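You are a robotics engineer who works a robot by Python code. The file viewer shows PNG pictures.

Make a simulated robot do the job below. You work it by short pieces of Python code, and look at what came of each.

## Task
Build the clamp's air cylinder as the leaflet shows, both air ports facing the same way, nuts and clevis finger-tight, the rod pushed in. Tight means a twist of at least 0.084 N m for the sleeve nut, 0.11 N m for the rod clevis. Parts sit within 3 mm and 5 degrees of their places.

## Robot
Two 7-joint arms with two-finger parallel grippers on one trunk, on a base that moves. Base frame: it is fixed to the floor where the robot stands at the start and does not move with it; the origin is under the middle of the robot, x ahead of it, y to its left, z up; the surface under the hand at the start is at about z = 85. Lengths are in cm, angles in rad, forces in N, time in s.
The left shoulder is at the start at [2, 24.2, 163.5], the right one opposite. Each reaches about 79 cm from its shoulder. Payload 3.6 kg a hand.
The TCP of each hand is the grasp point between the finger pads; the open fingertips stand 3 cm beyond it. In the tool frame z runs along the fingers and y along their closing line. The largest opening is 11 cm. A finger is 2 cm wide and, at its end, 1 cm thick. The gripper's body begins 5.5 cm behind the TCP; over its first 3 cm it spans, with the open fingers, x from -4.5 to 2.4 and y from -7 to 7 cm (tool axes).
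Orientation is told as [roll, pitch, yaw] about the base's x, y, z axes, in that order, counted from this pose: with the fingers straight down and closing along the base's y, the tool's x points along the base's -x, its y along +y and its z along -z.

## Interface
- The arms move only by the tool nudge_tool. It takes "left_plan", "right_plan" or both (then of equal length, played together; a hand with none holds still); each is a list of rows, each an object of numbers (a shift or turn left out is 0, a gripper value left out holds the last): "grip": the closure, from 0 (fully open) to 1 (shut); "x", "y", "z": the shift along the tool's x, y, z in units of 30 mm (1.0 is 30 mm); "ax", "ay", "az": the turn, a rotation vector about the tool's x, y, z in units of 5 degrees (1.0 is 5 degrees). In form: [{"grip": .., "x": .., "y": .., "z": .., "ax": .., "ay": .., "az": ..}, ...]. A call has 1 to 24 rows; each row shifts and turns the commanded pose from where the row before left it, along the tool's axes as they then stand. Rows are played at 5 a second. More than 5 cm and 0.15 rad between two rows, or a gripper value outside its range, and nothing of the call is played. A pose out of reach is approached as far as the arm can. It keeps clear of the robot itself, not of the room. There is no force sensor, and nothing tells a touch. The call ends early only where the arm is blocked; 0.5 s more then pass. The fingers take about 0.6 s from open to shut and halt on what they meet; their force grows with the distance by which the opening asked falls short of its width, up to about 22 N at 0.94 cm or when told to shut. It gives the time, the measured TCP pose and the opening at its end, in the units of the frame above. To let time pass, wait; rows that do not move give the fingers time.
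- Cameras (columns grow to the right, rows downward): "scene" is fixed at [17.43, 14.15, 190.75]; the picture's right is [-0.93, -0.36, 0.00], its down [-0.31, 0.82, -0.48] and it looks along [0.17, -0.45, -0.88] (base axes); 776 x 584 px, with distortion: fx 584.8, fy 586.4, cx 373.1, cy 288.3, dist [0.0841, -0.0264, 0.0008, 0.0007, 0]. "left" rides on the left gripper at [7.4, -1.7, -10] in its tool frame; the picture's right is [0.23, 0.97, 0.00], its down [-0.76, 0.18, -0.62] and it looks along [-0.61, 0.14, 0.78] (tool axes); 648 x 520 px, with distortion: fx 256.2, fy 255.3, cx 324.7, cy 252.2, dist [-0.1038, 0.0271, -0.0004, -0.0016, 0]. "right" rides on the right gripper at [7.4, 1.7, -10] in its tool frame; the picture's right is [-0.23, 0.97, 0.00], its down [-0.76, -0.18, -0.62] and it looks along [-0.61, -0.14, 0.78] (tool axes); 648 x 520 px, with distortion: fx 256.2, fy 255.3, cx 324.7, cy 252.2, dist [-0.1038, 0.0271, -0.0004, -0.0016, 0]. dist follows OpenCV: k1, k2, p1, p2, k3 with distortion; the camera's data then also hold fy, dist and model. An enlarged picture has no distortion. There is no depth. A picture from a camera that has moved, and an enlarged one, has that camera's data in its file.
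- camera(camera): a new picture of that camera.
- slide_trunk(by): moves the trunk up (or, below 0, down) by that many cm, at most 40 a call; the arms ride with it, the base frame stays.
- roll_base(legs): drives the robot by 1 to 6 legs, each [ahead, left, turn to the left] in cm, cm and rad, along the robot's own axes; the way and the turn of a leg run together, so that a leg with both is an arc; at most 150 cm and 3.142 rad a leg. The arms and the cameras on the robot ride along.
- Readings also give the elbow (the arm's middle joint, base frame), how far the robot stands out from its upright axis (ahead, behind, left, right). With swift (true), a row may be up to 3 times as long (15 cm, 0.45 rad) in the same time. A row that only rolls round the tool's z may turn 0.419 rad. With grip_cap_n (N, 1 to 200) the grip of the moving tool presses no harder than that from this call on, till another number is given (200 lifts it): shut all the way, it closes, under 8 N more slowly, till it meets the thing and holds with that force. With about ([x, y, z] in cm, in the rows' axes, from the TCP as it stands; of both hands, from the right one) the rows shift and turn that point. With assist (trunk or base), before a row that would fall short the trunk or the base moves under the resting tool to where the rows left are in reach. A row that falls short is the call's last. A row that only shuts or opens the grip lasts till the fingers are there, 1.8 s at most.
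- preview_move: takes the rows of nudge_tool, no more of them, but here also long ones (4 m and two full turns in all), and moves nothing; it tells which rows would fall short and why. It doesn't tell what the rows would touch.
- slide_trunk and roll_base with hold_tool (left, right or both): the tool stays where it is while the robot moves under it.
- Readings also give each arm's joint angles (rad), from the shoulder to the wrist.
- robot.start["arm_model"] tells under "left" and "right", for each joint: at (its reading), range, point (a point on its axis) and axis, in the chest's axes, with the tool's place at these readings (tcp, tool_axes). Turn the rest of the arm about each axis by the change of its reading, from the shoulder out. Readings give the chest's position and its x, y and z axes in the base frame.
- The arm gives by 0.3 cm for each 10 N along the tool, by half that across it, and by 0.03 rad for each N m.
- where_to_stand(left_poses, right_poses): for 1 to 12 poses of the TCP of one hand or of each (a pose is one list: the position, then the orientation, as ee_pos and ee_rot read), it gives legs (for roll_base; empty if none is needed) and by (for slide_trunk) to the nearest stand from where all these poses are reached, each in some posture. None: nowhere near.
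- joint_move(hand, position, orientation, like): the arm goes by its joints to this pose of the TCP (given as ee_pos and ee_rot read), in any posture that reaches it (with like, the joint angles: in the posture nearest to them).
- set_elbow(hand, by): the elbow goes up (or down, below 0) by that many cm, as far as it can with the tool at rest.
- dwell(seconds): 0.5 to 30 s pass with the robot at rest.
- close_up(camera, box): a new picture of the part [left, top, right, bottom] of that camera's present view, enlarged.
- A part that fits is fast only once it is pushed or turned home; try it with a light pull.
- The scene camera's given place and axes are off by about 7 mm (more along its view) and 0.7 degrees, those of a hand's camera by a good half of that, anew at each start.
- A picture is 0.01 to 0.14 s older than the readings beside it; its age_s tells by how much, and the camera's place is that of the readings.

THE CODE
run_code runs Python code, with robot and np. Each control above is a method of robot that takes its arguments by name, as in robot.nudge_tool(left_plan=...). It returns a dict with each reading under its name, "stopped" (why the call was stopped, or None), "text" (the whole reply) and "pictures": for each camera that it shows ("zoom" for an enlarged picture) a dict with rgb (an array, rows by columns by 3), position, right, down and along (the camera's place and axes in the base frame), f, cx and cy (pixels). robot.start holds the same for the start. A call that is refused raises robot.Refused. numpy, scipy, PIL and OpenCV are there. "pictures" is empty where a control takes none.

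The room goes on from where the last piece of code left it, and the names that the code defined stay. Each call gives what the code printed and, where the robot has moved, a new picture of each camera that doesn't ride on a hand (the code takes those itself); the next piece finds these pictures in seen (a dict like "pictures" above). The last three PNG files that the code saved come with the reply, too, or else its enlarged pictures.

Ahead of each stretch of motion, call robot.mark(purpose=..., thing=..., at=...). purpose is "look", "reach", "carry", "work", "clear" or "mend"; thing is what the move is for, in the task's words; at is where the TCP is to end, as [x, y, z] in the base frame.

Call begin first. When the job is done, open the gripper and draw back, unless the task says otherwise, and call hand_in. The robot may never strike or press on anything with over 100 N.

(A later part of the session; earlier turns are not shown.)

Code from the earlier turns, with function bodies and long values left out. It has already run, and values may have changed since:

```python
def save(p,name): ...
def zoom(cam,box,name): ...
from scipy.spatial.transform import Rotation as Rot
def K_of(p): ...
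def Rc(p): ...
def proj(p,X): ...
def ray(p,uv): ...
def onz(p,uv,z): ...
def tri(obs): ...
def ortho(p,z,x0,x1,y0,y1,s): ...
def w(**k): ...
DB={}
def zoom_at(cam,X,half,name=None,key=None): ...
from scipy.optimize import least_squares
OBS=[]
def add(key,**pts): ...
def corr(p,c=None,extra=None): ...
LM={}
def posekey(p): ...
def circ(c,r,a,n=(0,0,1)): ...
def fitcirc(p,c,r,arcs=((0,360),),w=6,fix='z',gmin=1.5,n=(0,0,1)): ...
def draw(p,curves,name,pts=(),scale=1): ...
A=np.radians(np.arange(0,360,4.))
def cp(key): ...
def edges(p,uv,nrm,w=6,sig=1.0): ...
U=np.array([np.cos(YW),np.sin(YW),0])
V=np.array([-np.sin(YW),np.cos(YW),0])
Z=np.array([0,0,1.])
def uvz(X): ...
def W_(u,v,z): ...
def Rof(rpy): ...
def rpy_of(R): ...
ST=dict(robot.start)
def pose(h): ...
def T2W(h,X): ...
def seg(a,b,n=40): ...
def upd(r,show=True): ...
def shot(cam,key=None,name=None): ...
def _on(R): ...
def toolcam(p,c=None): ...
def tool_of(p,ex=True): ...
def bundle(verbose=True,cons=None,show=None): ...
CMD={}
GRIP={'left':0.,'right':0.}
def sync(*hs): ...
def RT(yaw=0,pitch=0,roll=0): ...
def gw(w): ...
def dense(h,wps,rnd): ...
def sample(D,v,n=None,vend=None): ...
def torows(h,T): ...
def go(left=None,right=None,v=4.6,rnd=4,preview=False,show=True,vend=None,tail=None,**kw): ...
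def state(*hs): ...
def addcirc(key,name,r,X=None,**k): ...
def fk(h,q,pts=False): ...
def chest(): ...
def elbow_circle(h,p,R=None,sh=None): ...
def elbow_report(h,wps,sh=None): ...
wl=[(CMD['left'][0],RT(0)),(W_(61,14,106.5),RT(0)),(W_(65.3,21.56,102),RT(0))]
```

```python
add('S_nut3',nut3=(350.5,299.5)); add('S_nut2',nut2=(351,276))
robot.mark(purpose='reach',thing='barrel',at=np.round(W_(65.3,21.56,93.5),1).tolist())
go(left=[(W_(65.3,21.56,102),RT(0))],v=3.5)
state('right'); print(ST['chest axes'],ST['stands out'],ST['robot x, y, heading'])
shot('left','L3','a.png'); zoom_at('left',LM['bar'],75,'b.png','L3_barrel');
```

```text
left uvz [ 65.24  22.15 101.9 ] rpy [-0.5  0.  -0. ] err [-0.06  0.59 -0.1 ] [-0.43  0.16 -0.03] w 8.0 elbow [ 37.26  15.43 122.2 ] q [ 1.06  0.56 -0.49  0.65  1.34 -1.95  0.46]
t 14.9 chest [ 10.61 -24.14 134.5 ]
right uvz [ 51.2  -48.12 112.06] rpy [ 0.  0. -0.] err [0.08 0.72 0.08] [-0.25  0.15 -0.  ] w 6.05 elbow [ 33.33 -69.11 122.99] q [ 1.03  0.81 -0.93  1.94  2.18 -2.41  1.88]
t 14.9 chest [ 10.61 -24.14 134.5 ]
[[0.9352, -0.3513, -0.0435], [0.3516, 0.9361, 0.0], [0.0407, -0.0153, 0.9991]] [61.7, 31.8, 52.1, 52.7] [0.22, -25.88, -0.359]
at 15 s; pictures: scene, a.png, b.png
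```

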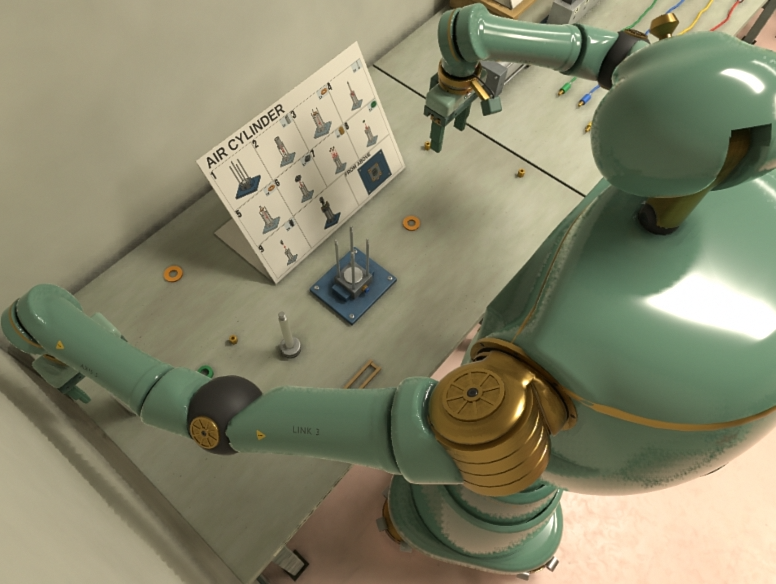

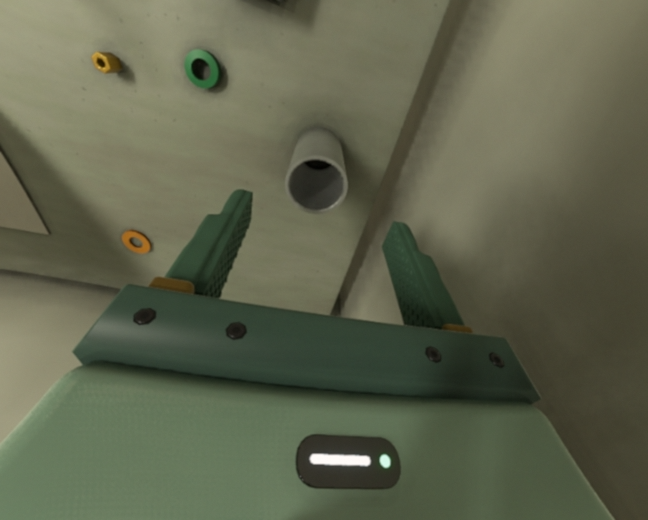

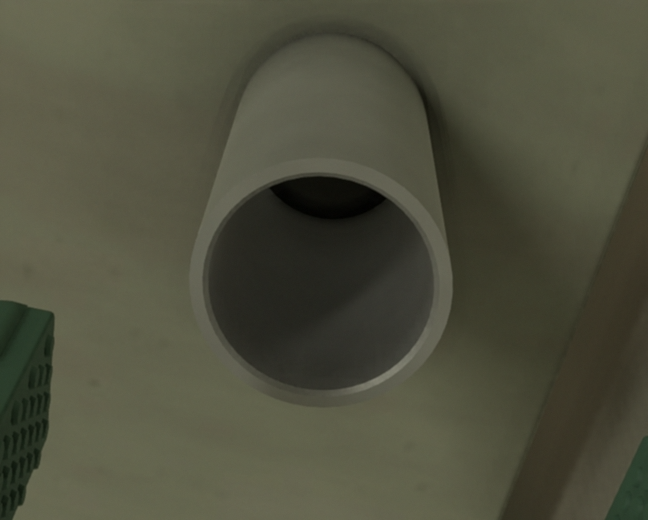

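```python
p=cp('L3_barrel'); addcirc('L3_barrel','bar',2.3,X=onz(p,(321,281),93.7),w=5)
addcirc('L2_barrel','bar',2.3,X=onz(cp('L2_barrel'),(340,348),93.7),w=3)
addcirc('S_barrel','bar',2.3,X=onz(cp('S_barrel'),(328,239),93.7),w=3,arcs=((-120,120),))
zoom_at('left',LM['ringL'],54,None,'L3_ring'); addcirc('L3_ring','ringL',0.9,w=5)
zoom_at('left',(LM['green']+LM['nut1'])/2,85,'a.png','L3_green'); addcirc('L3_green','green',0.82,w=5)
bundle(show=['bar','ringL','ringR','spig','nut1','green','tFL'])
p=cp('L3_barrel'); print(fitcirc(p,LM['bar'],2.3,w=3),fitcirc(p,LM['bar'],2.05,w=3))
draw(p,[circ(LM['bar'],2.3,A),circ(LM['bar'],2.0,A),circ(np.r_[LM['bar'][:2],85],2.3,A),circ(np.r_[LM['bar'][:2],85],2.0,A)],'b.png',scale=1.5)
```

```text
L3_barrel bar [65.31 21.63 93.7 ] r 2.301 e 0.52 n 43 [321.2 281.2]
L2_barrel bar [65.55 21.66 93.7 ] r 2.343 e 0.10 n 117 [340.1 351.3]
S_barrel bar [65.56 21.56 93.7 ] r 2.324 e 0.06 n 80 [326.7 237.8]
L3_ring ringL [82.05  0.3  85.43] r 0.887 e 0.09 n 113 [335.4 275. ]
L3_green green [60.43 10.31 86.07] r 0.836 e 0.12 n 115 [505.5 271.7]
R0_fix bNR(-0.3,-2.1) rms 0.61
S_barrel bar(1.8,0.4) rms 1.31
finger res [[1.2, 0.2], [-0.2, -1.4], [-0.1, 0.1], [-0.7, -0.2], [-0.4, 0.7], [-0.7, -0.7], [0.2, -0.9], [0.5, 2.0]]
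scene [-0.0017 -0.012   0.0056 -0.2346  0.3424 -1.1912] sd [0.001 0.001 0.001 0.175 0.163 0.166]
left [-0.0014 -0.0025 -0.0007  0.1038 -0.2902 -0.0639] sd [0.002 0.001 0.001 0.027 0.057 0.181]
right [-0.0039  0.0007 -0.0027  0.007   0.054   0.5513] sd [0.002 0.001 0.001 0.025 0.057 0.174]
extra rms [0.0007 0.0009 0.0011 0.0402 0.0442 0.0508]
bar [65.12 21.55 94.33] [0.15 0.06 0.27]
green [60.45 10.18 85.89] [0.12 0.05 0.2 ]
nut1 [61.48  2.06 86.65] [0.12 0.05 0.19]
ringL [82.11  0.15 85.4 ] [0.14 0.07 0.2 ]
ringR [ 53.43 -42.98  85.4 ] [0.1  0.07 0.2 ]
spig [ 52.36 -22.73  89.68] [0.1  0.05 0.19]
tFL [ 54.39 -20.68 102.44] [0.1  0.05 0.18]
(array([68.71176831, -2.76882712, 94.32923326]), np.float64(2.272340236169742), 0.09747777719820198, 99) (array([68.5981645 , -2.75607457, 94.32923326]), np.float64(2.0132378968673383), 0.47226505306245475, 58)
at 15 s; pictures: a.png, b.png
```

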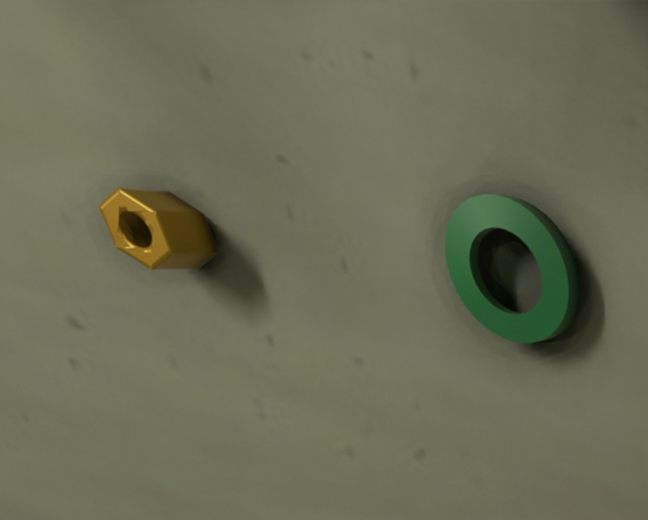

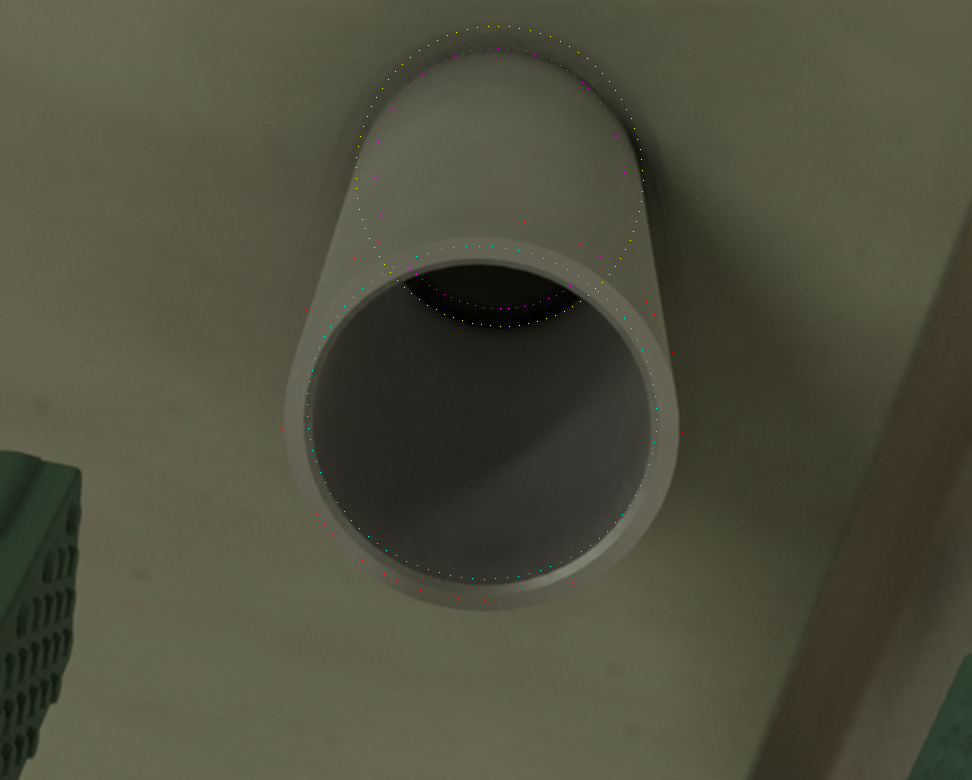

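```python
OBS[:]=[o for o in OBS if o[1]!='bar']
add('L3_green',nut1=(135,229))
addcirc('L3_green','green',1.44,X=onz(cp('L3_green'),(506,270),85.9),w=4,arcs=((-40,140),))
bundle(show=['ringL','ringR','spig','nut1','green','tFL'])
p=cp('L3_barrel')
c0=W_(65.55,21.58,85.0)
b1=fitcirc(p,c0,2.3,arcs=((100,220),),fix='zr',w=5,gmin=0.8); b2=fitcirc(p,c0,2.0,arcs=((-55,15),),fix='zr',w=5,gmin=0.8); print(uvz(b1[0]),b1[1:],uvz(b2[0]),b2[1:])
for k,uv in (('L3_barrel',(321,283)),('L2_barrel',(340,348)),('S_barrel',(327,238))):
    p=cp(k)
    for z in (93.3,93.7):
        c=onz(p,uv,z); f=fitcirc(p,c,2.3,w=4,gmin=0.7); print(k,z,uvz(f[0]),f[1:])
p=cp('L3_barrel'); c=W_(65.55,21.58,93.55)
draw(p,[circ(c,2.3,A),circ(c,2.08,A),circ(np.r_[c[:2],85],2.3,A),circ(np.r_[c[:2],85],2.0,A)],'b.png',scale=1.5)
```

```text
L3_green green [60.45 10.22 85.9 ] r 1.445 e 0.07 n 58 [507.3 271.5]
R0_fix bNR(-0.2,-2.1) rms 0.60
finger res [[1.2, 0.2], [-0.2, -1.5], [-0.0, 0.4], [-0.8, -0.0], [-0.3, 0.9], [-0.6, -0.5], [0.1, -1.3], [0.5, 1.7]]
scene [-0.0014 -0.012   0.005  -0.2553  0.2959 -1.2642] sd [0.001 0.001 0.001 0.175 0.162 0.169]
left [-2.000e-04 -2.500e-03 -3.000e-04  1.045e-01 -3.098e-01 -5.440e-02] sd [0.002 0.001 0.001 0.028 0.057 0.181]
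right [-0.0037  0.0009 -0.0031  0.0093  0.0518  0.5596] sd [0.002 0.001 0.001 0.024 0.057 0.175]
extra rms [0.0007 0.0008 0.0007 0.0416 0.045  0.0396]
green [60.45 10.21 85.96] [0.12 0.06 0.2 ]
nut1 [61.55  2.08 86.62] [0.11 0.05 0.19]
ringL [82.17  0.16 85.39] [0.14 0.07 0.2 ]
ringR [ 53.45 -42.98  85.39] [0.1  0.07 0.2 ]
spig [ 52.4  -22.73  89.66] [0.1  0.05 0.19]
tFL [ 54.42 -20.67 102.43] [0.1  0.05 0.18]
[65.47 21.57 85.  ] (2.3, 0.2502495375120599, 40) [65.44 21.57 85.  ] (2.0, 0.08310515084437883, 24)
L3_barrel 93.3 [65.57 21.59 93.3 ] (np.float64(2.2832862978816557), 0.6368475601086743, 65)
L3_barrel 93.7 [65.33 21.56 93.7 ] (np.float64(2.3037178920727897), 0.6146497701780114, 46)
L2_barrel 93.3 [65.68 21.76 93.3 ] (np.float64(2.253736483166114), 0.45142402746594085, 71)
L2_barrel 93.7 [65.57 21.7  93.7 ] (np.float64(2.339812427910075), 0.12117646431930718, 117)
S_barrel 93.3 [65.82 21.63 93.3 ] (np.float64(2.335199338783264), 0.053387123629076494, 118)
S_barrel 93.7 [65.59 21.62 93.7 ] (np.float64(2.3257079869579345), 0.05338794371634145, 118)
at 15 s; pictures: b.png
```

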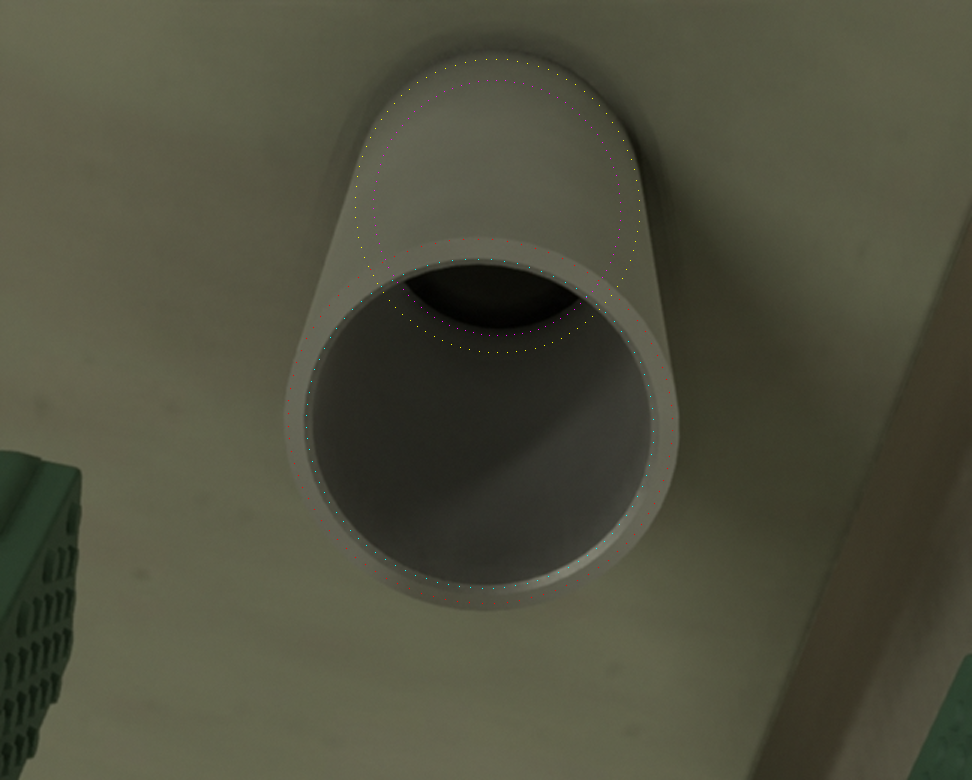

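```python
BARC=W_(65.48,21.58,93.85)
robot.mark(purpose='reach',thing='barrel',at=np.round(BARC+[0,0,0.45],1).tolist())
r=upd(robot.slide_trunk(by=-7)); sync(); print(ST['chest axes'],ST['stands out'])
p=zoom_at('left',BARC-[0,0,2],110,'a.png','L4_barrel')
elbow_report('left',[(BARC+[0,0,.45],RT(0))])
```

```text
left uvz [65.17 22.11 95.02] rpy(deg, table) [-0.46 -0.11 -0.03] w 8.0 elbow [ 37.44  14.59 112.38] q [ 0.98  0.5  -0.18  0.81  1.19 -2.12  0.51]
right uvz [ 51.28 -48.05 105.24] rpy(deg, table) [ 0.   -0.06 -0.03] w 6.05 elbow [ 34.52 -71.75 123.97] q [ 1.48  0.94 -1.46  2.    2.09 -1.93  1.68]
t 16.4 base [0.22, -25.88, -0.359] chest [ 11.91 -23.95 127.63]
[[0.9332, -0.3505, -0.0797], [0.3517, 0.9361, 0.0001], [0.0745, -0.0282, 0.9968]] [61.7, 31.8, 52.1, 54.3]
[65.48 21.58 94.3 ] dist 57.6 r 8.9 centre [ 40.8   11.38 120.09] max v 19.6 min z 111.5
at 16 s; pictures: scene, a.png
```

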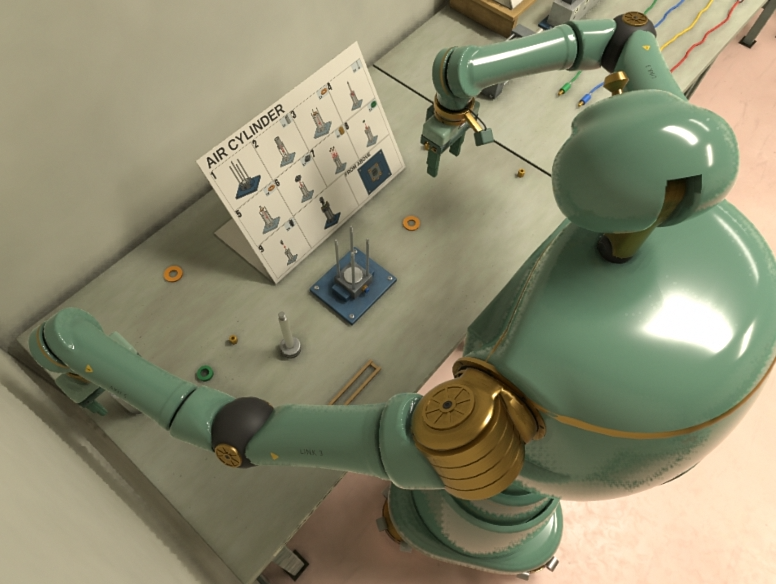

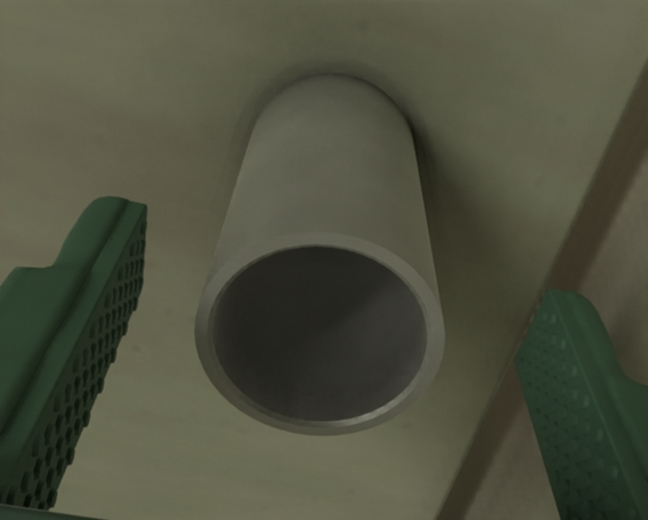

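```python
p=cp('L4_barrel'); print([ (uvz(f[0]),f[1:]) for f in [fitcirc(p,BARC,2.33,w=4,gmin=0.7),fitcirc(p,np.r_[BARC[:2],85.0],2.33,arcs=((100,220),),fix='zr',w=5,gmin=0.8)]])
def grip(h,g,n=1,show=True,**kw):
    r=robot.nudge_tool(**{h+'_plan':[dict(grip=float(g))]*n},**kw); upd(r,False); GRIP[h]=float(g)
    if show: state(h)
    return r
go(left=[(BARC+[0,0,.45],RT(0),gw(5.8))],v=1.0,tail={'left':[1.0]})
p=zoom_at('left',BARC-[0,0,2],110,'a.png','L5_barrel')
```

```text
[(array([65.47, 21.57, 93.85]), (np.float64(2.3289522608800373), 0.5025214326438355, 43)), (array([65.49, 21.65, 85.  ]), (2.33, 0.2950673945019943, 31))]
left uvz [65.66 21.49 94.25] rpy [ 0.2  0.1 -0.1] err [ 0.18 -0.09 -0.05] [ 0.18 -0.01 -0.14] w 4.51 elbow [ 37.57  14.1  112.53] q [ 0.99  0.49 -0.2   0.78  1.16 -2.08  0.49]
t 18.1 chest [ 11.95 -24.18 127.46]
at 18 s; pictures: scene, a.png
```

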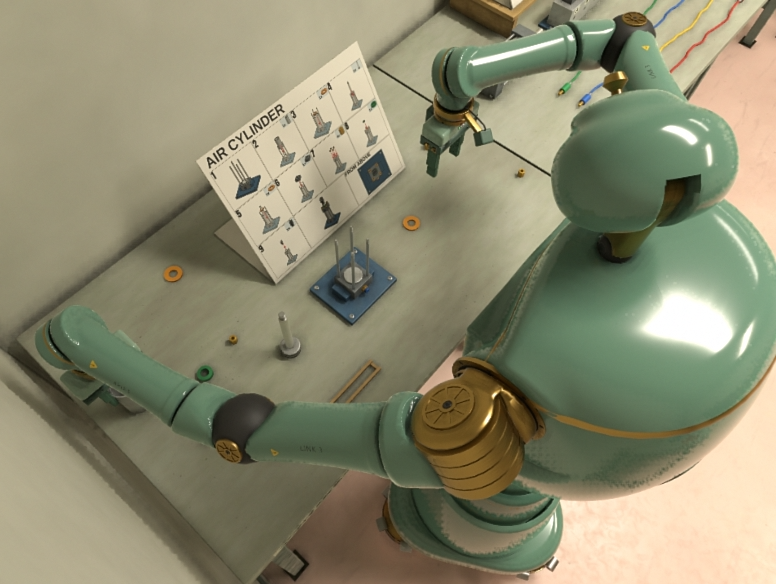

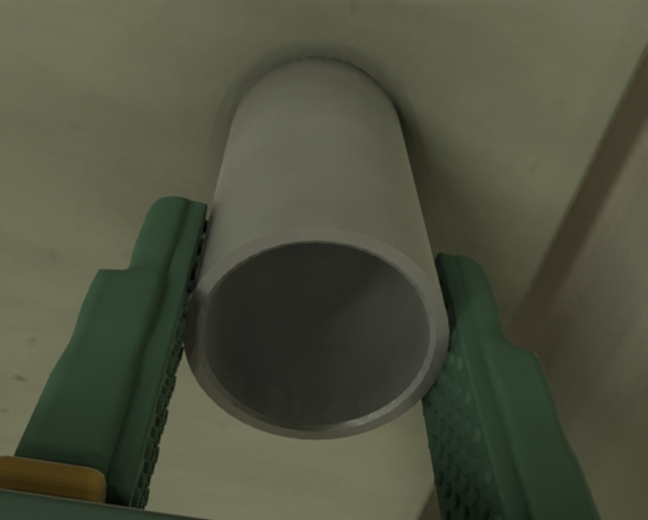

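```python
FC=np.r_[LM['spig'][:2],0]
wl=[(W_(65,20,99),RT(0)),(W_(60,4,112),RT(0)),(FC+[0,0,115]+1.0*U+5*V,RT(0)),(FC+[0,0,113.5],RT(0))]
elbow_report('left',wl)
wr=[(np.r_[LM['ringR'][:2],104.],RT(0))]
go(left=wl,right=wr,preview=True)
```

```text
[65. 20. 99.] dist 55.6 r 11.6 centre [ 40.65  10.48 122.44] max v 21.3 min z 111.0
[ 60.   4. 112.] dist 46.4 r 19.2 centre [ 38.5    2.15 129.29] max v 21.3 min z 110.1
[ 53.4  -17.73 115.  ] dist 43.8 r 20.7 centre [ 35.14  -9.52 130.91] max v 9.4 min z 110.5
[ 52.4  -22.73 113.5 ] dist 45.0 r 20.0 centre [ 34.52 -12.16 130.1 ] max v 5.1 min z 110.2
14 rows; every row is in reach
at 18 s; pictures: scene
```

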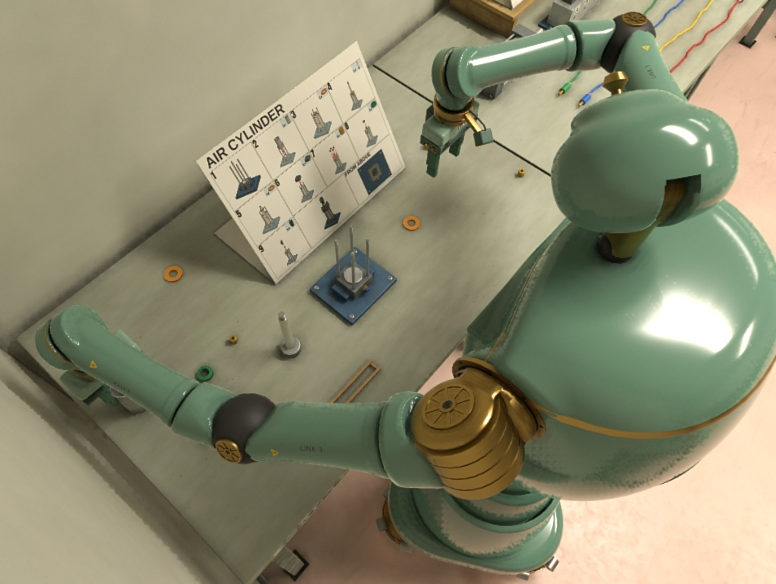

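```python
robot.mark(purpose='carry',thing='barrel',at=np.round(FC+[0,0,98.6],1).tolist())
go(left=wl,right=wr,v=4.2)
shot('left','L6','a.png'); zoom_at('left',FC+[0,0,101],90,'b.png','L6_fix'); shot('right','R6','c.png');
```

```text
left uvz [ 52.5  -22.82 113.14] rpy [ 0.2  0.1 -0.1] err [ 0.11 -0.09 -0.36] [ 0.18 -0.01 -0.14] w 4.51 elbow [ 44.88   4.21 125.04] q [ 1.56  0.22 -1.31  1.65  2.34 -2.3   2.24]
right uvz [ 53.35 -43.11 103.96] rpy [ 0.  0. -0.] err [-0.1  -0.12 -0.04] [ 0.    0.   -0.03] w 6.05 elbow [ 38.19 -67.7  123.13] q [ 1.47  0.76 -1.48  1.89  2.06 -1.92  1.74]
t 22.3 chest [ 11.95 -24.12 127.41]
at 22 s; pictures: scene, a.png, b.png, c.png
```

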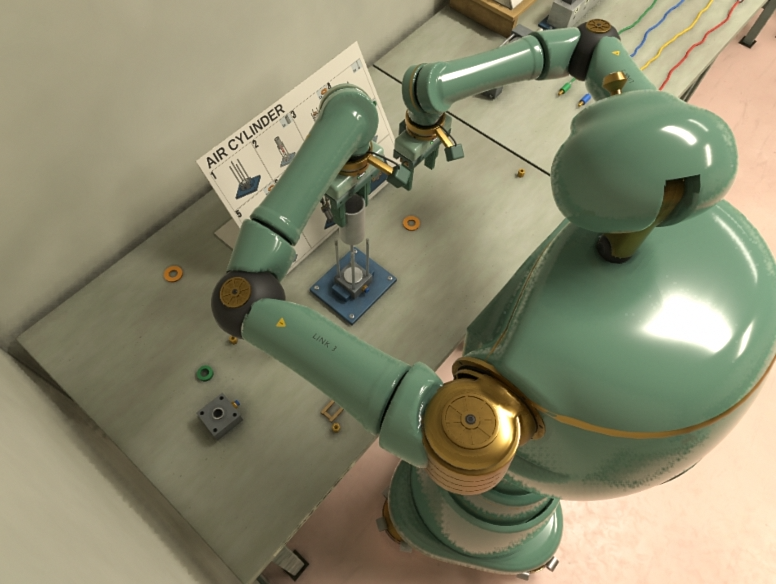

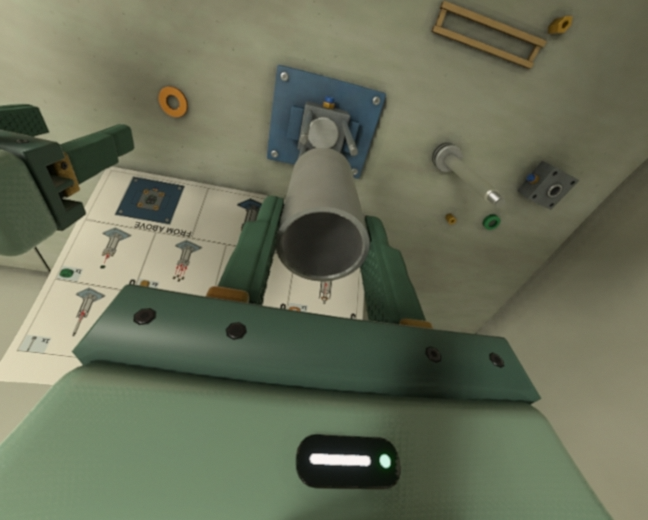

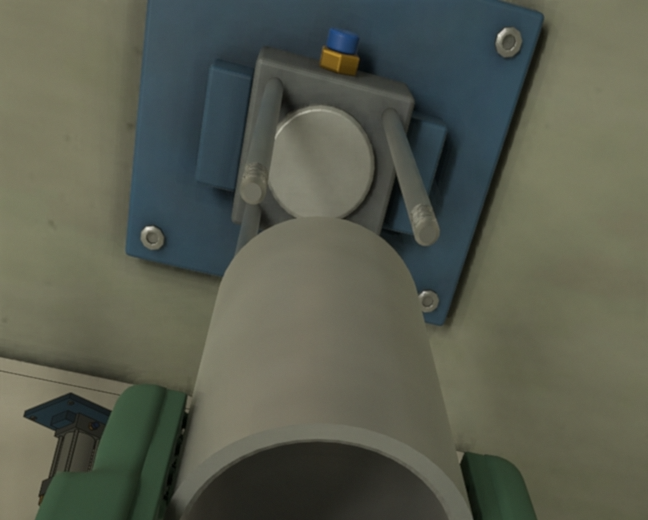

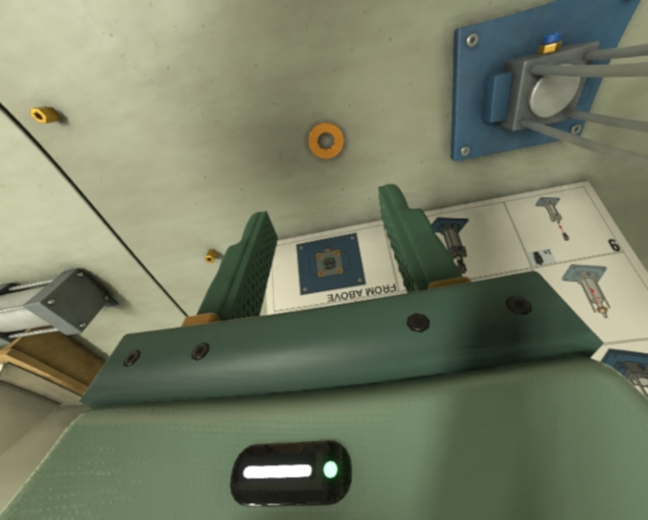

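```python
add('L6_fix',bNL=(509,42),bFR=(152,237.5),bFL=(427.5,301.5),tNR=(253,189),tNL=(427,231.5))
addcirc('L6_fix','spig',1.93,w=3,arcs=((30,330),))
zoom_at('right',LM['ringR'],54,None,'R6_ring'); addcirc('R6_ring','ringR',0.9,w=6)
zoom_at('right',FC+[0,0,87.5],105,'a.png','R6_fix')
zoom_at('scene',FC+[0,0,101],65,'b.png','S6_fix')
zoom_at('left',CMD['left'][0]-[0,0,3],90,'c.png','L6_bar');
```

```text
L6_fix spig [ 52.26 -22.69  89.66] r 1.905 e 0.38 n 63 [319.9 167.1]
R6_ring ringR [ 53.45 -43.01  85.39] r 0.894 e 0.12 n 120 [322.7 259.3]
at 22 s; pictures: a.png, b.png, c.png
```

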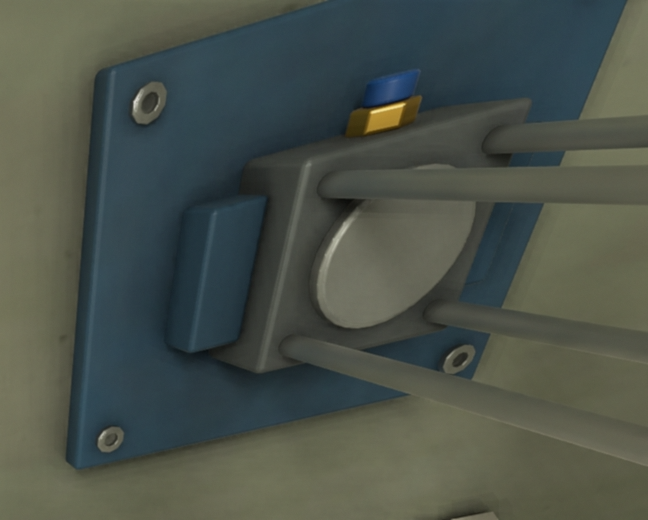

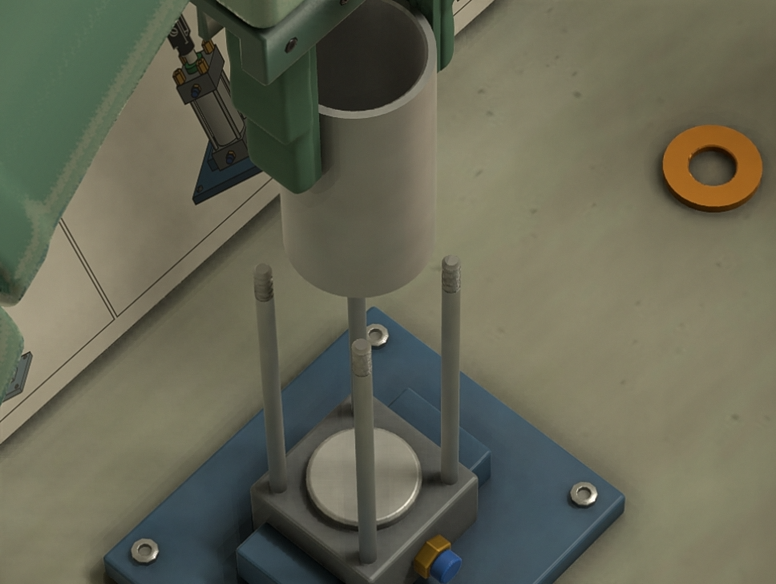

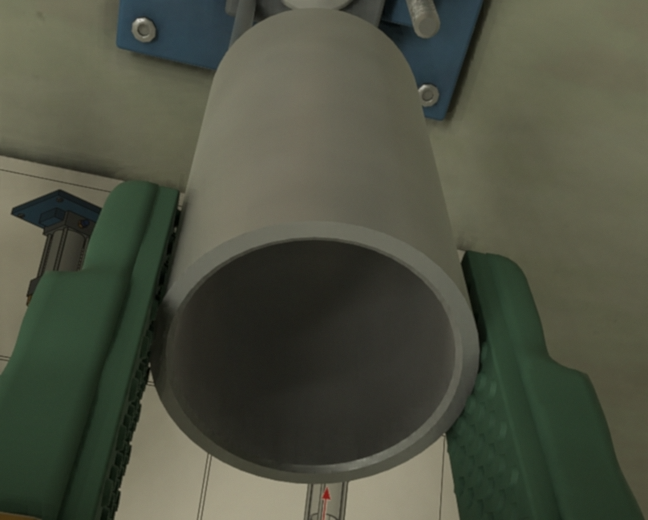

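```python
OBS[:]=[o for o in OBS if not(o[0]=='L6_fix' and o[1]=='spig')]
add('R6_fix',bNR=(148.5,103),bFR=(110,439),bFL=(458,360)); add('S6_fix',tFL=(263,270),tNR=(450,260.5),tNL=(360.5,344),bFL=(145,550),bNR=(583,493))
add('L6',ringR=(172.5,102),rodtip=(494,197))
bundle(show=['spig','tFL','ringR','rodtip'])
def sil(p,a,b,r,side,n=25):
    a=np.array(a,float); b=np.array(b,float); ax=(b-a)/np.linalg.norm(b-a); d=p['position']-a; d=d-ax*(d@ax); L=np.linalg.norm(d); e1=d/L; e2=np.cross(ax,e1)
    o=r*(r/L*e1+side*np.sqrt(1-(r/L)**2)*e2); return np.linspace(a+o,b+o,n)
def arc(p,c,r,n=Z,a0=-80,a1=80,m=40):
    n=np.array(n,float)/np.linalg.norm(n); d=p['position']-c; d=d-n*(d@n); e1=d/np.linalg.norm(d); e2=np.cross(n,e1); a=np.radians(np.linspace(a0,a1,m))
    return c+r*(np.cos(a)[:,None]*e1+np.sin(a)[:,None]*e2)
def fitmodel(model,x0,sd,ws=(7,4,2.5),gmin=1.0,out=None,scale=1.5):
    x0=np.array(x0,float); x=x0.copy(); sd=np.array(sd,float)
    for w in ws:
        M=[]
        for p,X in model(x):
            uv=proj(p,X); tg=np.gradient(uv,axis=0); tg/=np.linalg.norm(tg,axis=1)[:,None]; nr=np.c_[tg[:,1],-tg[:,0]]
            q,g=edges(p,uv,nr,w); M.append((q,nr,g>gmin))
        def f(x): return np.concatenate([(((proj(p,X)-q)*nr).sum(1))[ok] for (p,X),(q,nr,ok) in zip(model(x),M)]+[(x-x0)/sd*3])
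        s=least_squares(f,x,loss='cauchy',f_scale=1.0); x=s.x
    print('fit',[ '%d/%d:%.1f'%(ok.sum(),len(ok),np.median(((proj(p,X)-q)*nr).sum(1)[ok]) if ok.any() else 0) for (p,X),(q,nr,ok) in zip(model(x),M)])
    if out:
        ps=[]
        for p,X in model(x):
            if not any(p is a for a in ps): ps.append(p)
        for p,nm in zip(ps,out):
            if nm: draw(p,[X for a,X in model(x) if a is p],nm,scale=scale)
    return x
def cylmodel(ps,parts):
    def m(x):
        b=W_(*x[:3]); ax=x[3]*U+x[4]*V+Z; ax/=np.linalg.norm(ax); t=b+ax*x[5]; r=x[6]; o=[]
        for p,pa in zip(ps,parts):
            if 'b' in pa: o.append((p,arc(p,b,r,ax,-70,70)))
            if 't' in pa: o.append((p,arc(p,t,r,ax,-60,60)))
            if 'T' in pa: o.append((p,arc(p,t,r,ax,120,240)))
            if 's' in pa: o+=[(p,sil(p,b+ax*.3,b+ax*5.5,r,s)) for s in(-1,1)]
        return o
    return m
ps=[cp('L6_bar'),cp('S6_fix')]
x=fitmodel(cylmodel(ps,['btTs','bts']),[52.35,-22.75,103.85,0,0,8.85,2.33],[1,1,1,.1,.1,1,.2],out=['a.png','b.png']); print(np.round(x,3),uvz(LM['spig']),uvz(tool_of(DB['L6_bar'])[0]))
```

```text
L6 rodtip(1.3,3.6) rms 1.93
R0_fix bNR(-0.2,-2.3) rms 0.67
S_rod rodtip(7.0,-1.3) rms 3.54
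finger res [[1.2, 0.1], [-0.2, -1.5], [0.1, 0.0], [-0.6, -0.3], [-0.3, 1.0], [-0.6, -0.5], [0.0, -1.0], [0.4, 2.0]]
scene [-5.0000e-04 -1.0900e-02  4.8000e-03 -8.6900e-02  1.9170e-01 -1.2987e+00] sd [0.001 0.001 0.001 0.165 0.155 0.162]
left [-0.0005 -0.0025 -0.0006  0.1037 -0.301  -0.0924] sd [0.002 0.001 0.001 0.024 0.055 0.175]
right [-0.0037  0.0012 -0.0029  0.0151  0.053   0.5216] sd [0.002 0.001 0.001 0.023 0.056 0.169]
extra rms [0.001  0.0008 0.0006 0.0464 0.0505 0.0582]
ringR [ 53.39 -42.98  85.44] [0.09 0.06 0.19]
rodtip [ 51.97  -4.44 100.09] [0.1  0.08 0.19]
spig [ 52.34 -22.74  89.71] [0.09 0.05 0.18]
tFL [ 54.36 -20.69 102.5 ] [0.1  0.04 0.17]
fit ['40/40:-0.2', '2/40:-0.6', '21/40:0.2', '21/25:0.1', '24/25:0.1', '36/40:0.2', '11/40:0.5', '12/25:0.1', '12/25:-0.4']
[ 5.23020e+01 -2.28320e+01  1.04121e+02 -7.00000e-03 -1.00000e-03
  8.67800e+00  2.29800e+00] [ 52.34 -22.74  89.71] [ 52.51 -22.81 113.22]
at 22 s; pictures: a.png, b.png
```

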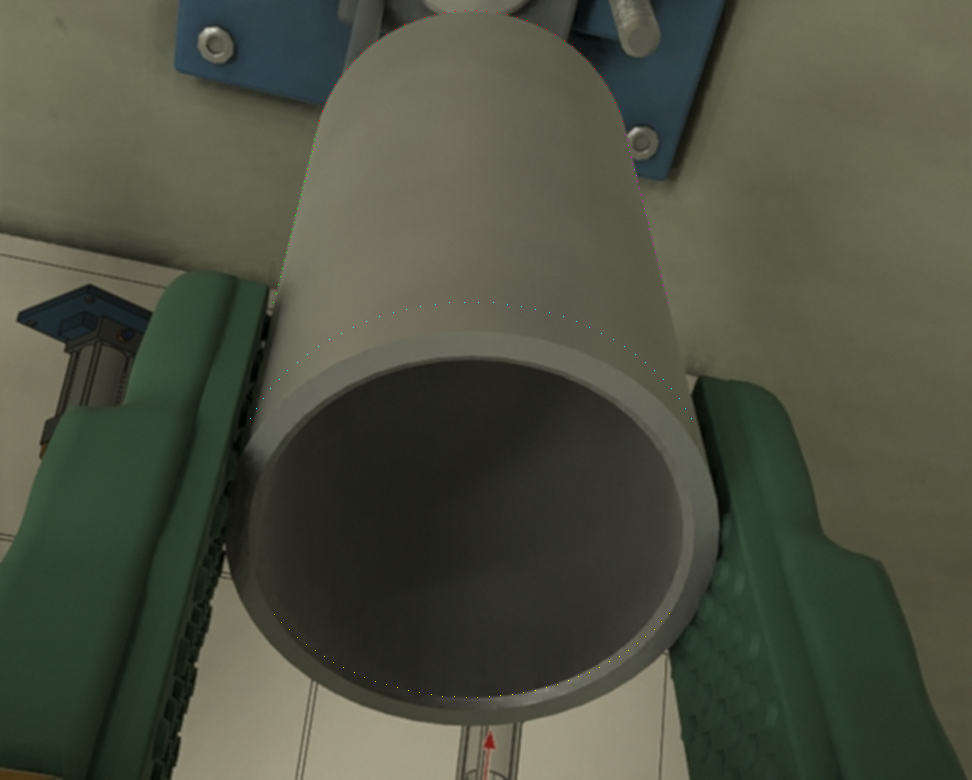

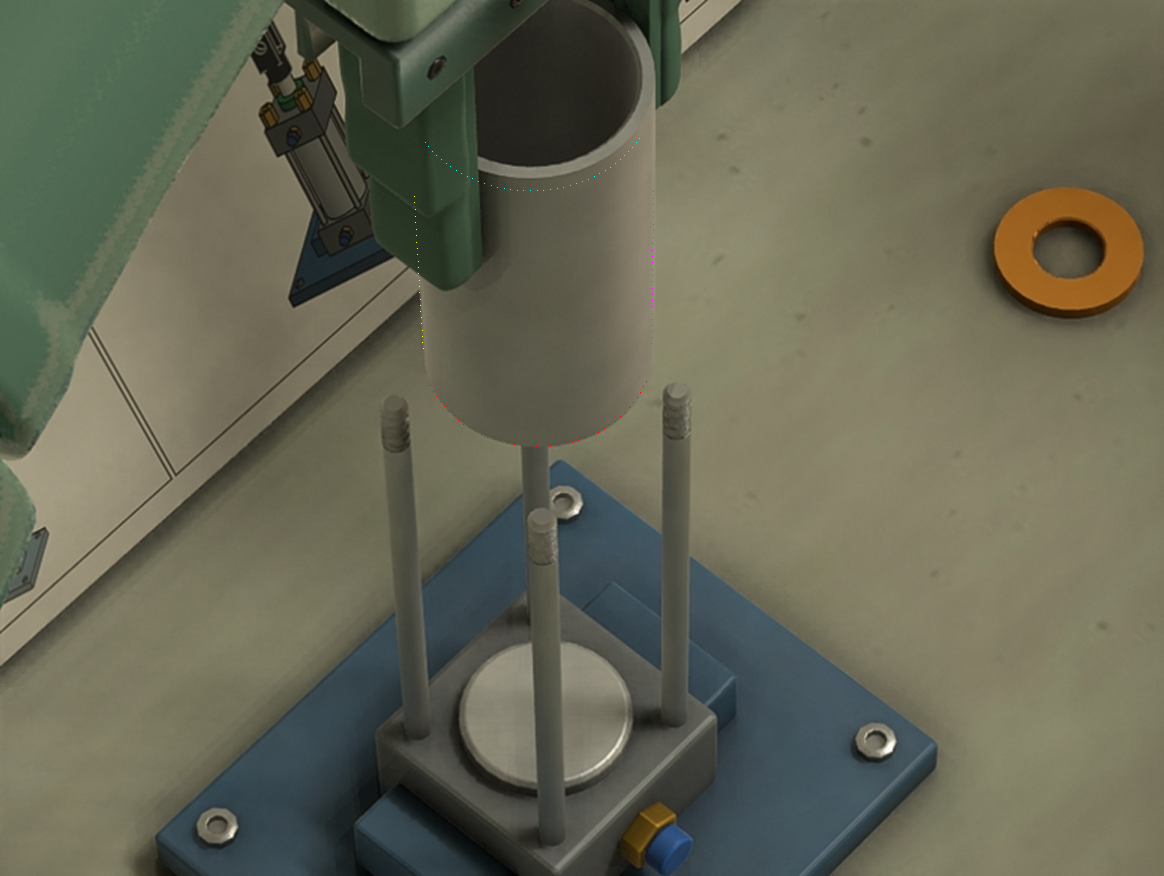

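```python
OBS[:]=[o for o in OBS if not(o[0]=='L6' and o[1]=='rodtip')]
bundle(show=['spig','tFL','ringR','rodtip'])
ps=[cp('L6_bar'),cp('S6_fix')]
x=fitmodel(cylmodel(ps,['btTs','bts']),[52.33,-22.8,104.1,0,0,9.05,2.3],[1,1,1,.1,.1,1,.2],ws=(9,4,2.5),gmin=0.7,out=['a.png']); print(np.round(x,3),uvz(LM['spig']),uvz(tool_of(DB['L6_bar'])[0]))
XB=x.copy()
```

```text
R0_fix bNR(-0.2,-2.2) rms 0.66
finger res [[1.2, 0.1], [-0.2, -1.5], [0.1, 0.0], [-0.6, -0.3], [-0.3, 0.9], [-0.7, -0.5], [0.0, -0.9], [0.4, 2.1]]
scene [-0.0015 -0.0119  0.0048 -0.2098  0.3193 -1.2934] sd [0.001 0.001 0.001 0.164 0.155 0.163]
left [-0.0008 -0.0027 -0.0006  0.0995 -0.2965 -0.0865] sd [0.001 0.001 0.001 0.024 0.055 0.176]
right [-0.0037  0.0014 -0.0028  0.0178  0.054   0.5276] sd [0.002 0.001 0.001 0.023 0.056 0.169]
extra rms [0.0007 0.0007 0.0006 0.0543 0.0502 0.0413]
ringR [ 53.4  -42.99  85.41] [0.09 0.06 0.19]
rodtip [ 51.92  -4.14 100.48] [0.1  0.06 0.18]
spig [ 52.35 -22.73  89.69] [0.09 0.04 0.18]
tFL [ 54.37 -20.68 102.45] [0.1  0.04 0.17]
fit ['40/40:-0.2', '37/40:-0.1', '39/40:-0.0', '21/25:-0.1', '25/25:0.2', '38/40:0.2', '30/40:0.5', '13/25:0.1', '11/25:-0.5']
[ 5.23090e+01 -2.28210e+01  1.04069e+02  1.00000e-03  1.00000e-03
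  9.01600e+00  2.29900e+00] [ 52.35 -22.73  89.69] [ 52.53 -22.79 113.13]
at 22 s; pictures: a.png
```

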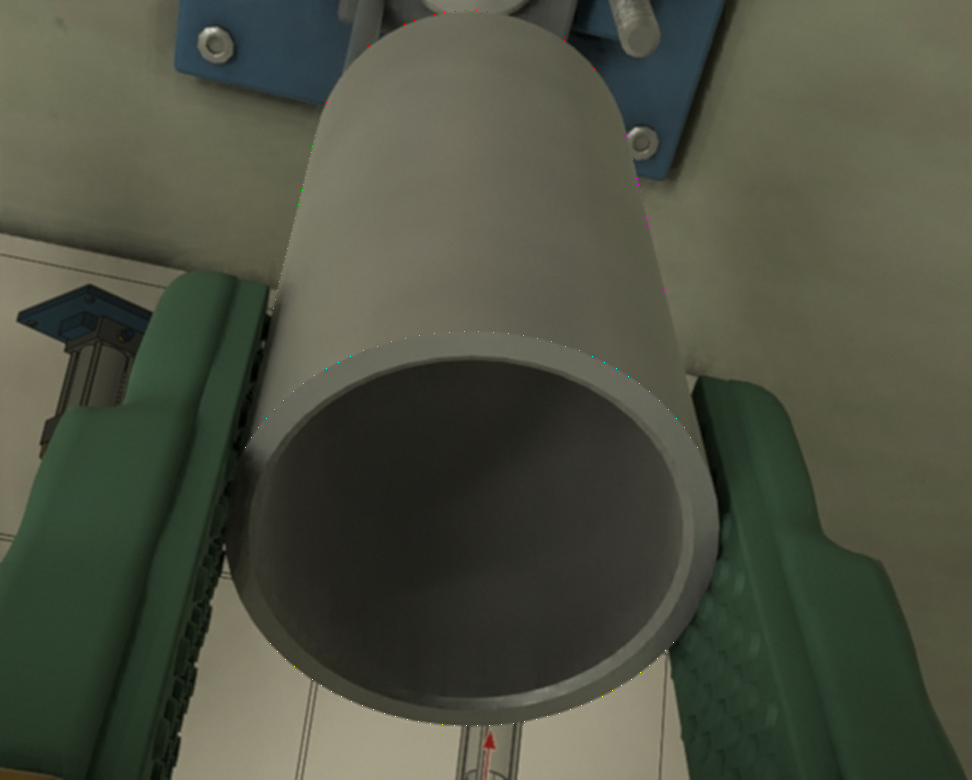

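```python
def rel(h,du=0,dv=0,dz=0): return CMD[h][0]+W_(du,dv,dz)
go(left=[(rel('left',0.04,0.09,-2.5),None),(rel('left',0.04,0.09,-13.7),None)],v=2.0,rnd=1)
zoom_at('left',FC+[0,0,94],90,None,'L7_bar'); zoom_at('scene',FC+[0,0,94],65,None,'S7_fix'); zoom_at('right',FC+[0,0,89],105,None,'R7_fix')
ps=[cp('L7_bar'),cp('S7_fix'),cp('R7_fix')]
x=fitmodel(cylmodel(ps,['bs','bs','bs']),[52.35,-22.73,90.37,0,0,9.016,2.3],[1,1,1,.01,.01,.01,.01],ws=(6,4,2.5),gmin=0.7,out=['a.png','b.png','c.png']); print(np.round(x,3),uvz(LM['spig']),uvz(tool_of(DB['L7_bar'])[0]))
```

```text
left uvz [ 52.42 -22.77  99.53] rpy [ 0.2  0.1 -0.1] err [-0.01 -0.14 -0.27] [ 0.18 -0.01 -0.14] w 4.51 elbow [ 42.13   3.88 114.46] q [ 1.19  0.21 -1.27  1.62  1.9  -2.21  2.08]
t 24.6 chest [ 11.95 -24.11 127.4 ]
fit ['34/40:0.1', '25/25:-0.1', '14/25:1.2', '37/40:0.5', '8/25:1.7', '25/25:0.2', '32/40:-0.5', '16/25:1.2', '24/25:0.0']
[ 5.2313e+01 -2.2689e+01  9.0429e+01  1.3000e-02 -0.0000e+00  9.0160e+00
  2.3500e+00] [ 52.35 -22.73  89.69] [ 52.49 -22.66  99.41]
at 25 s; pictures: scene, a.png, b.png, c.png
```

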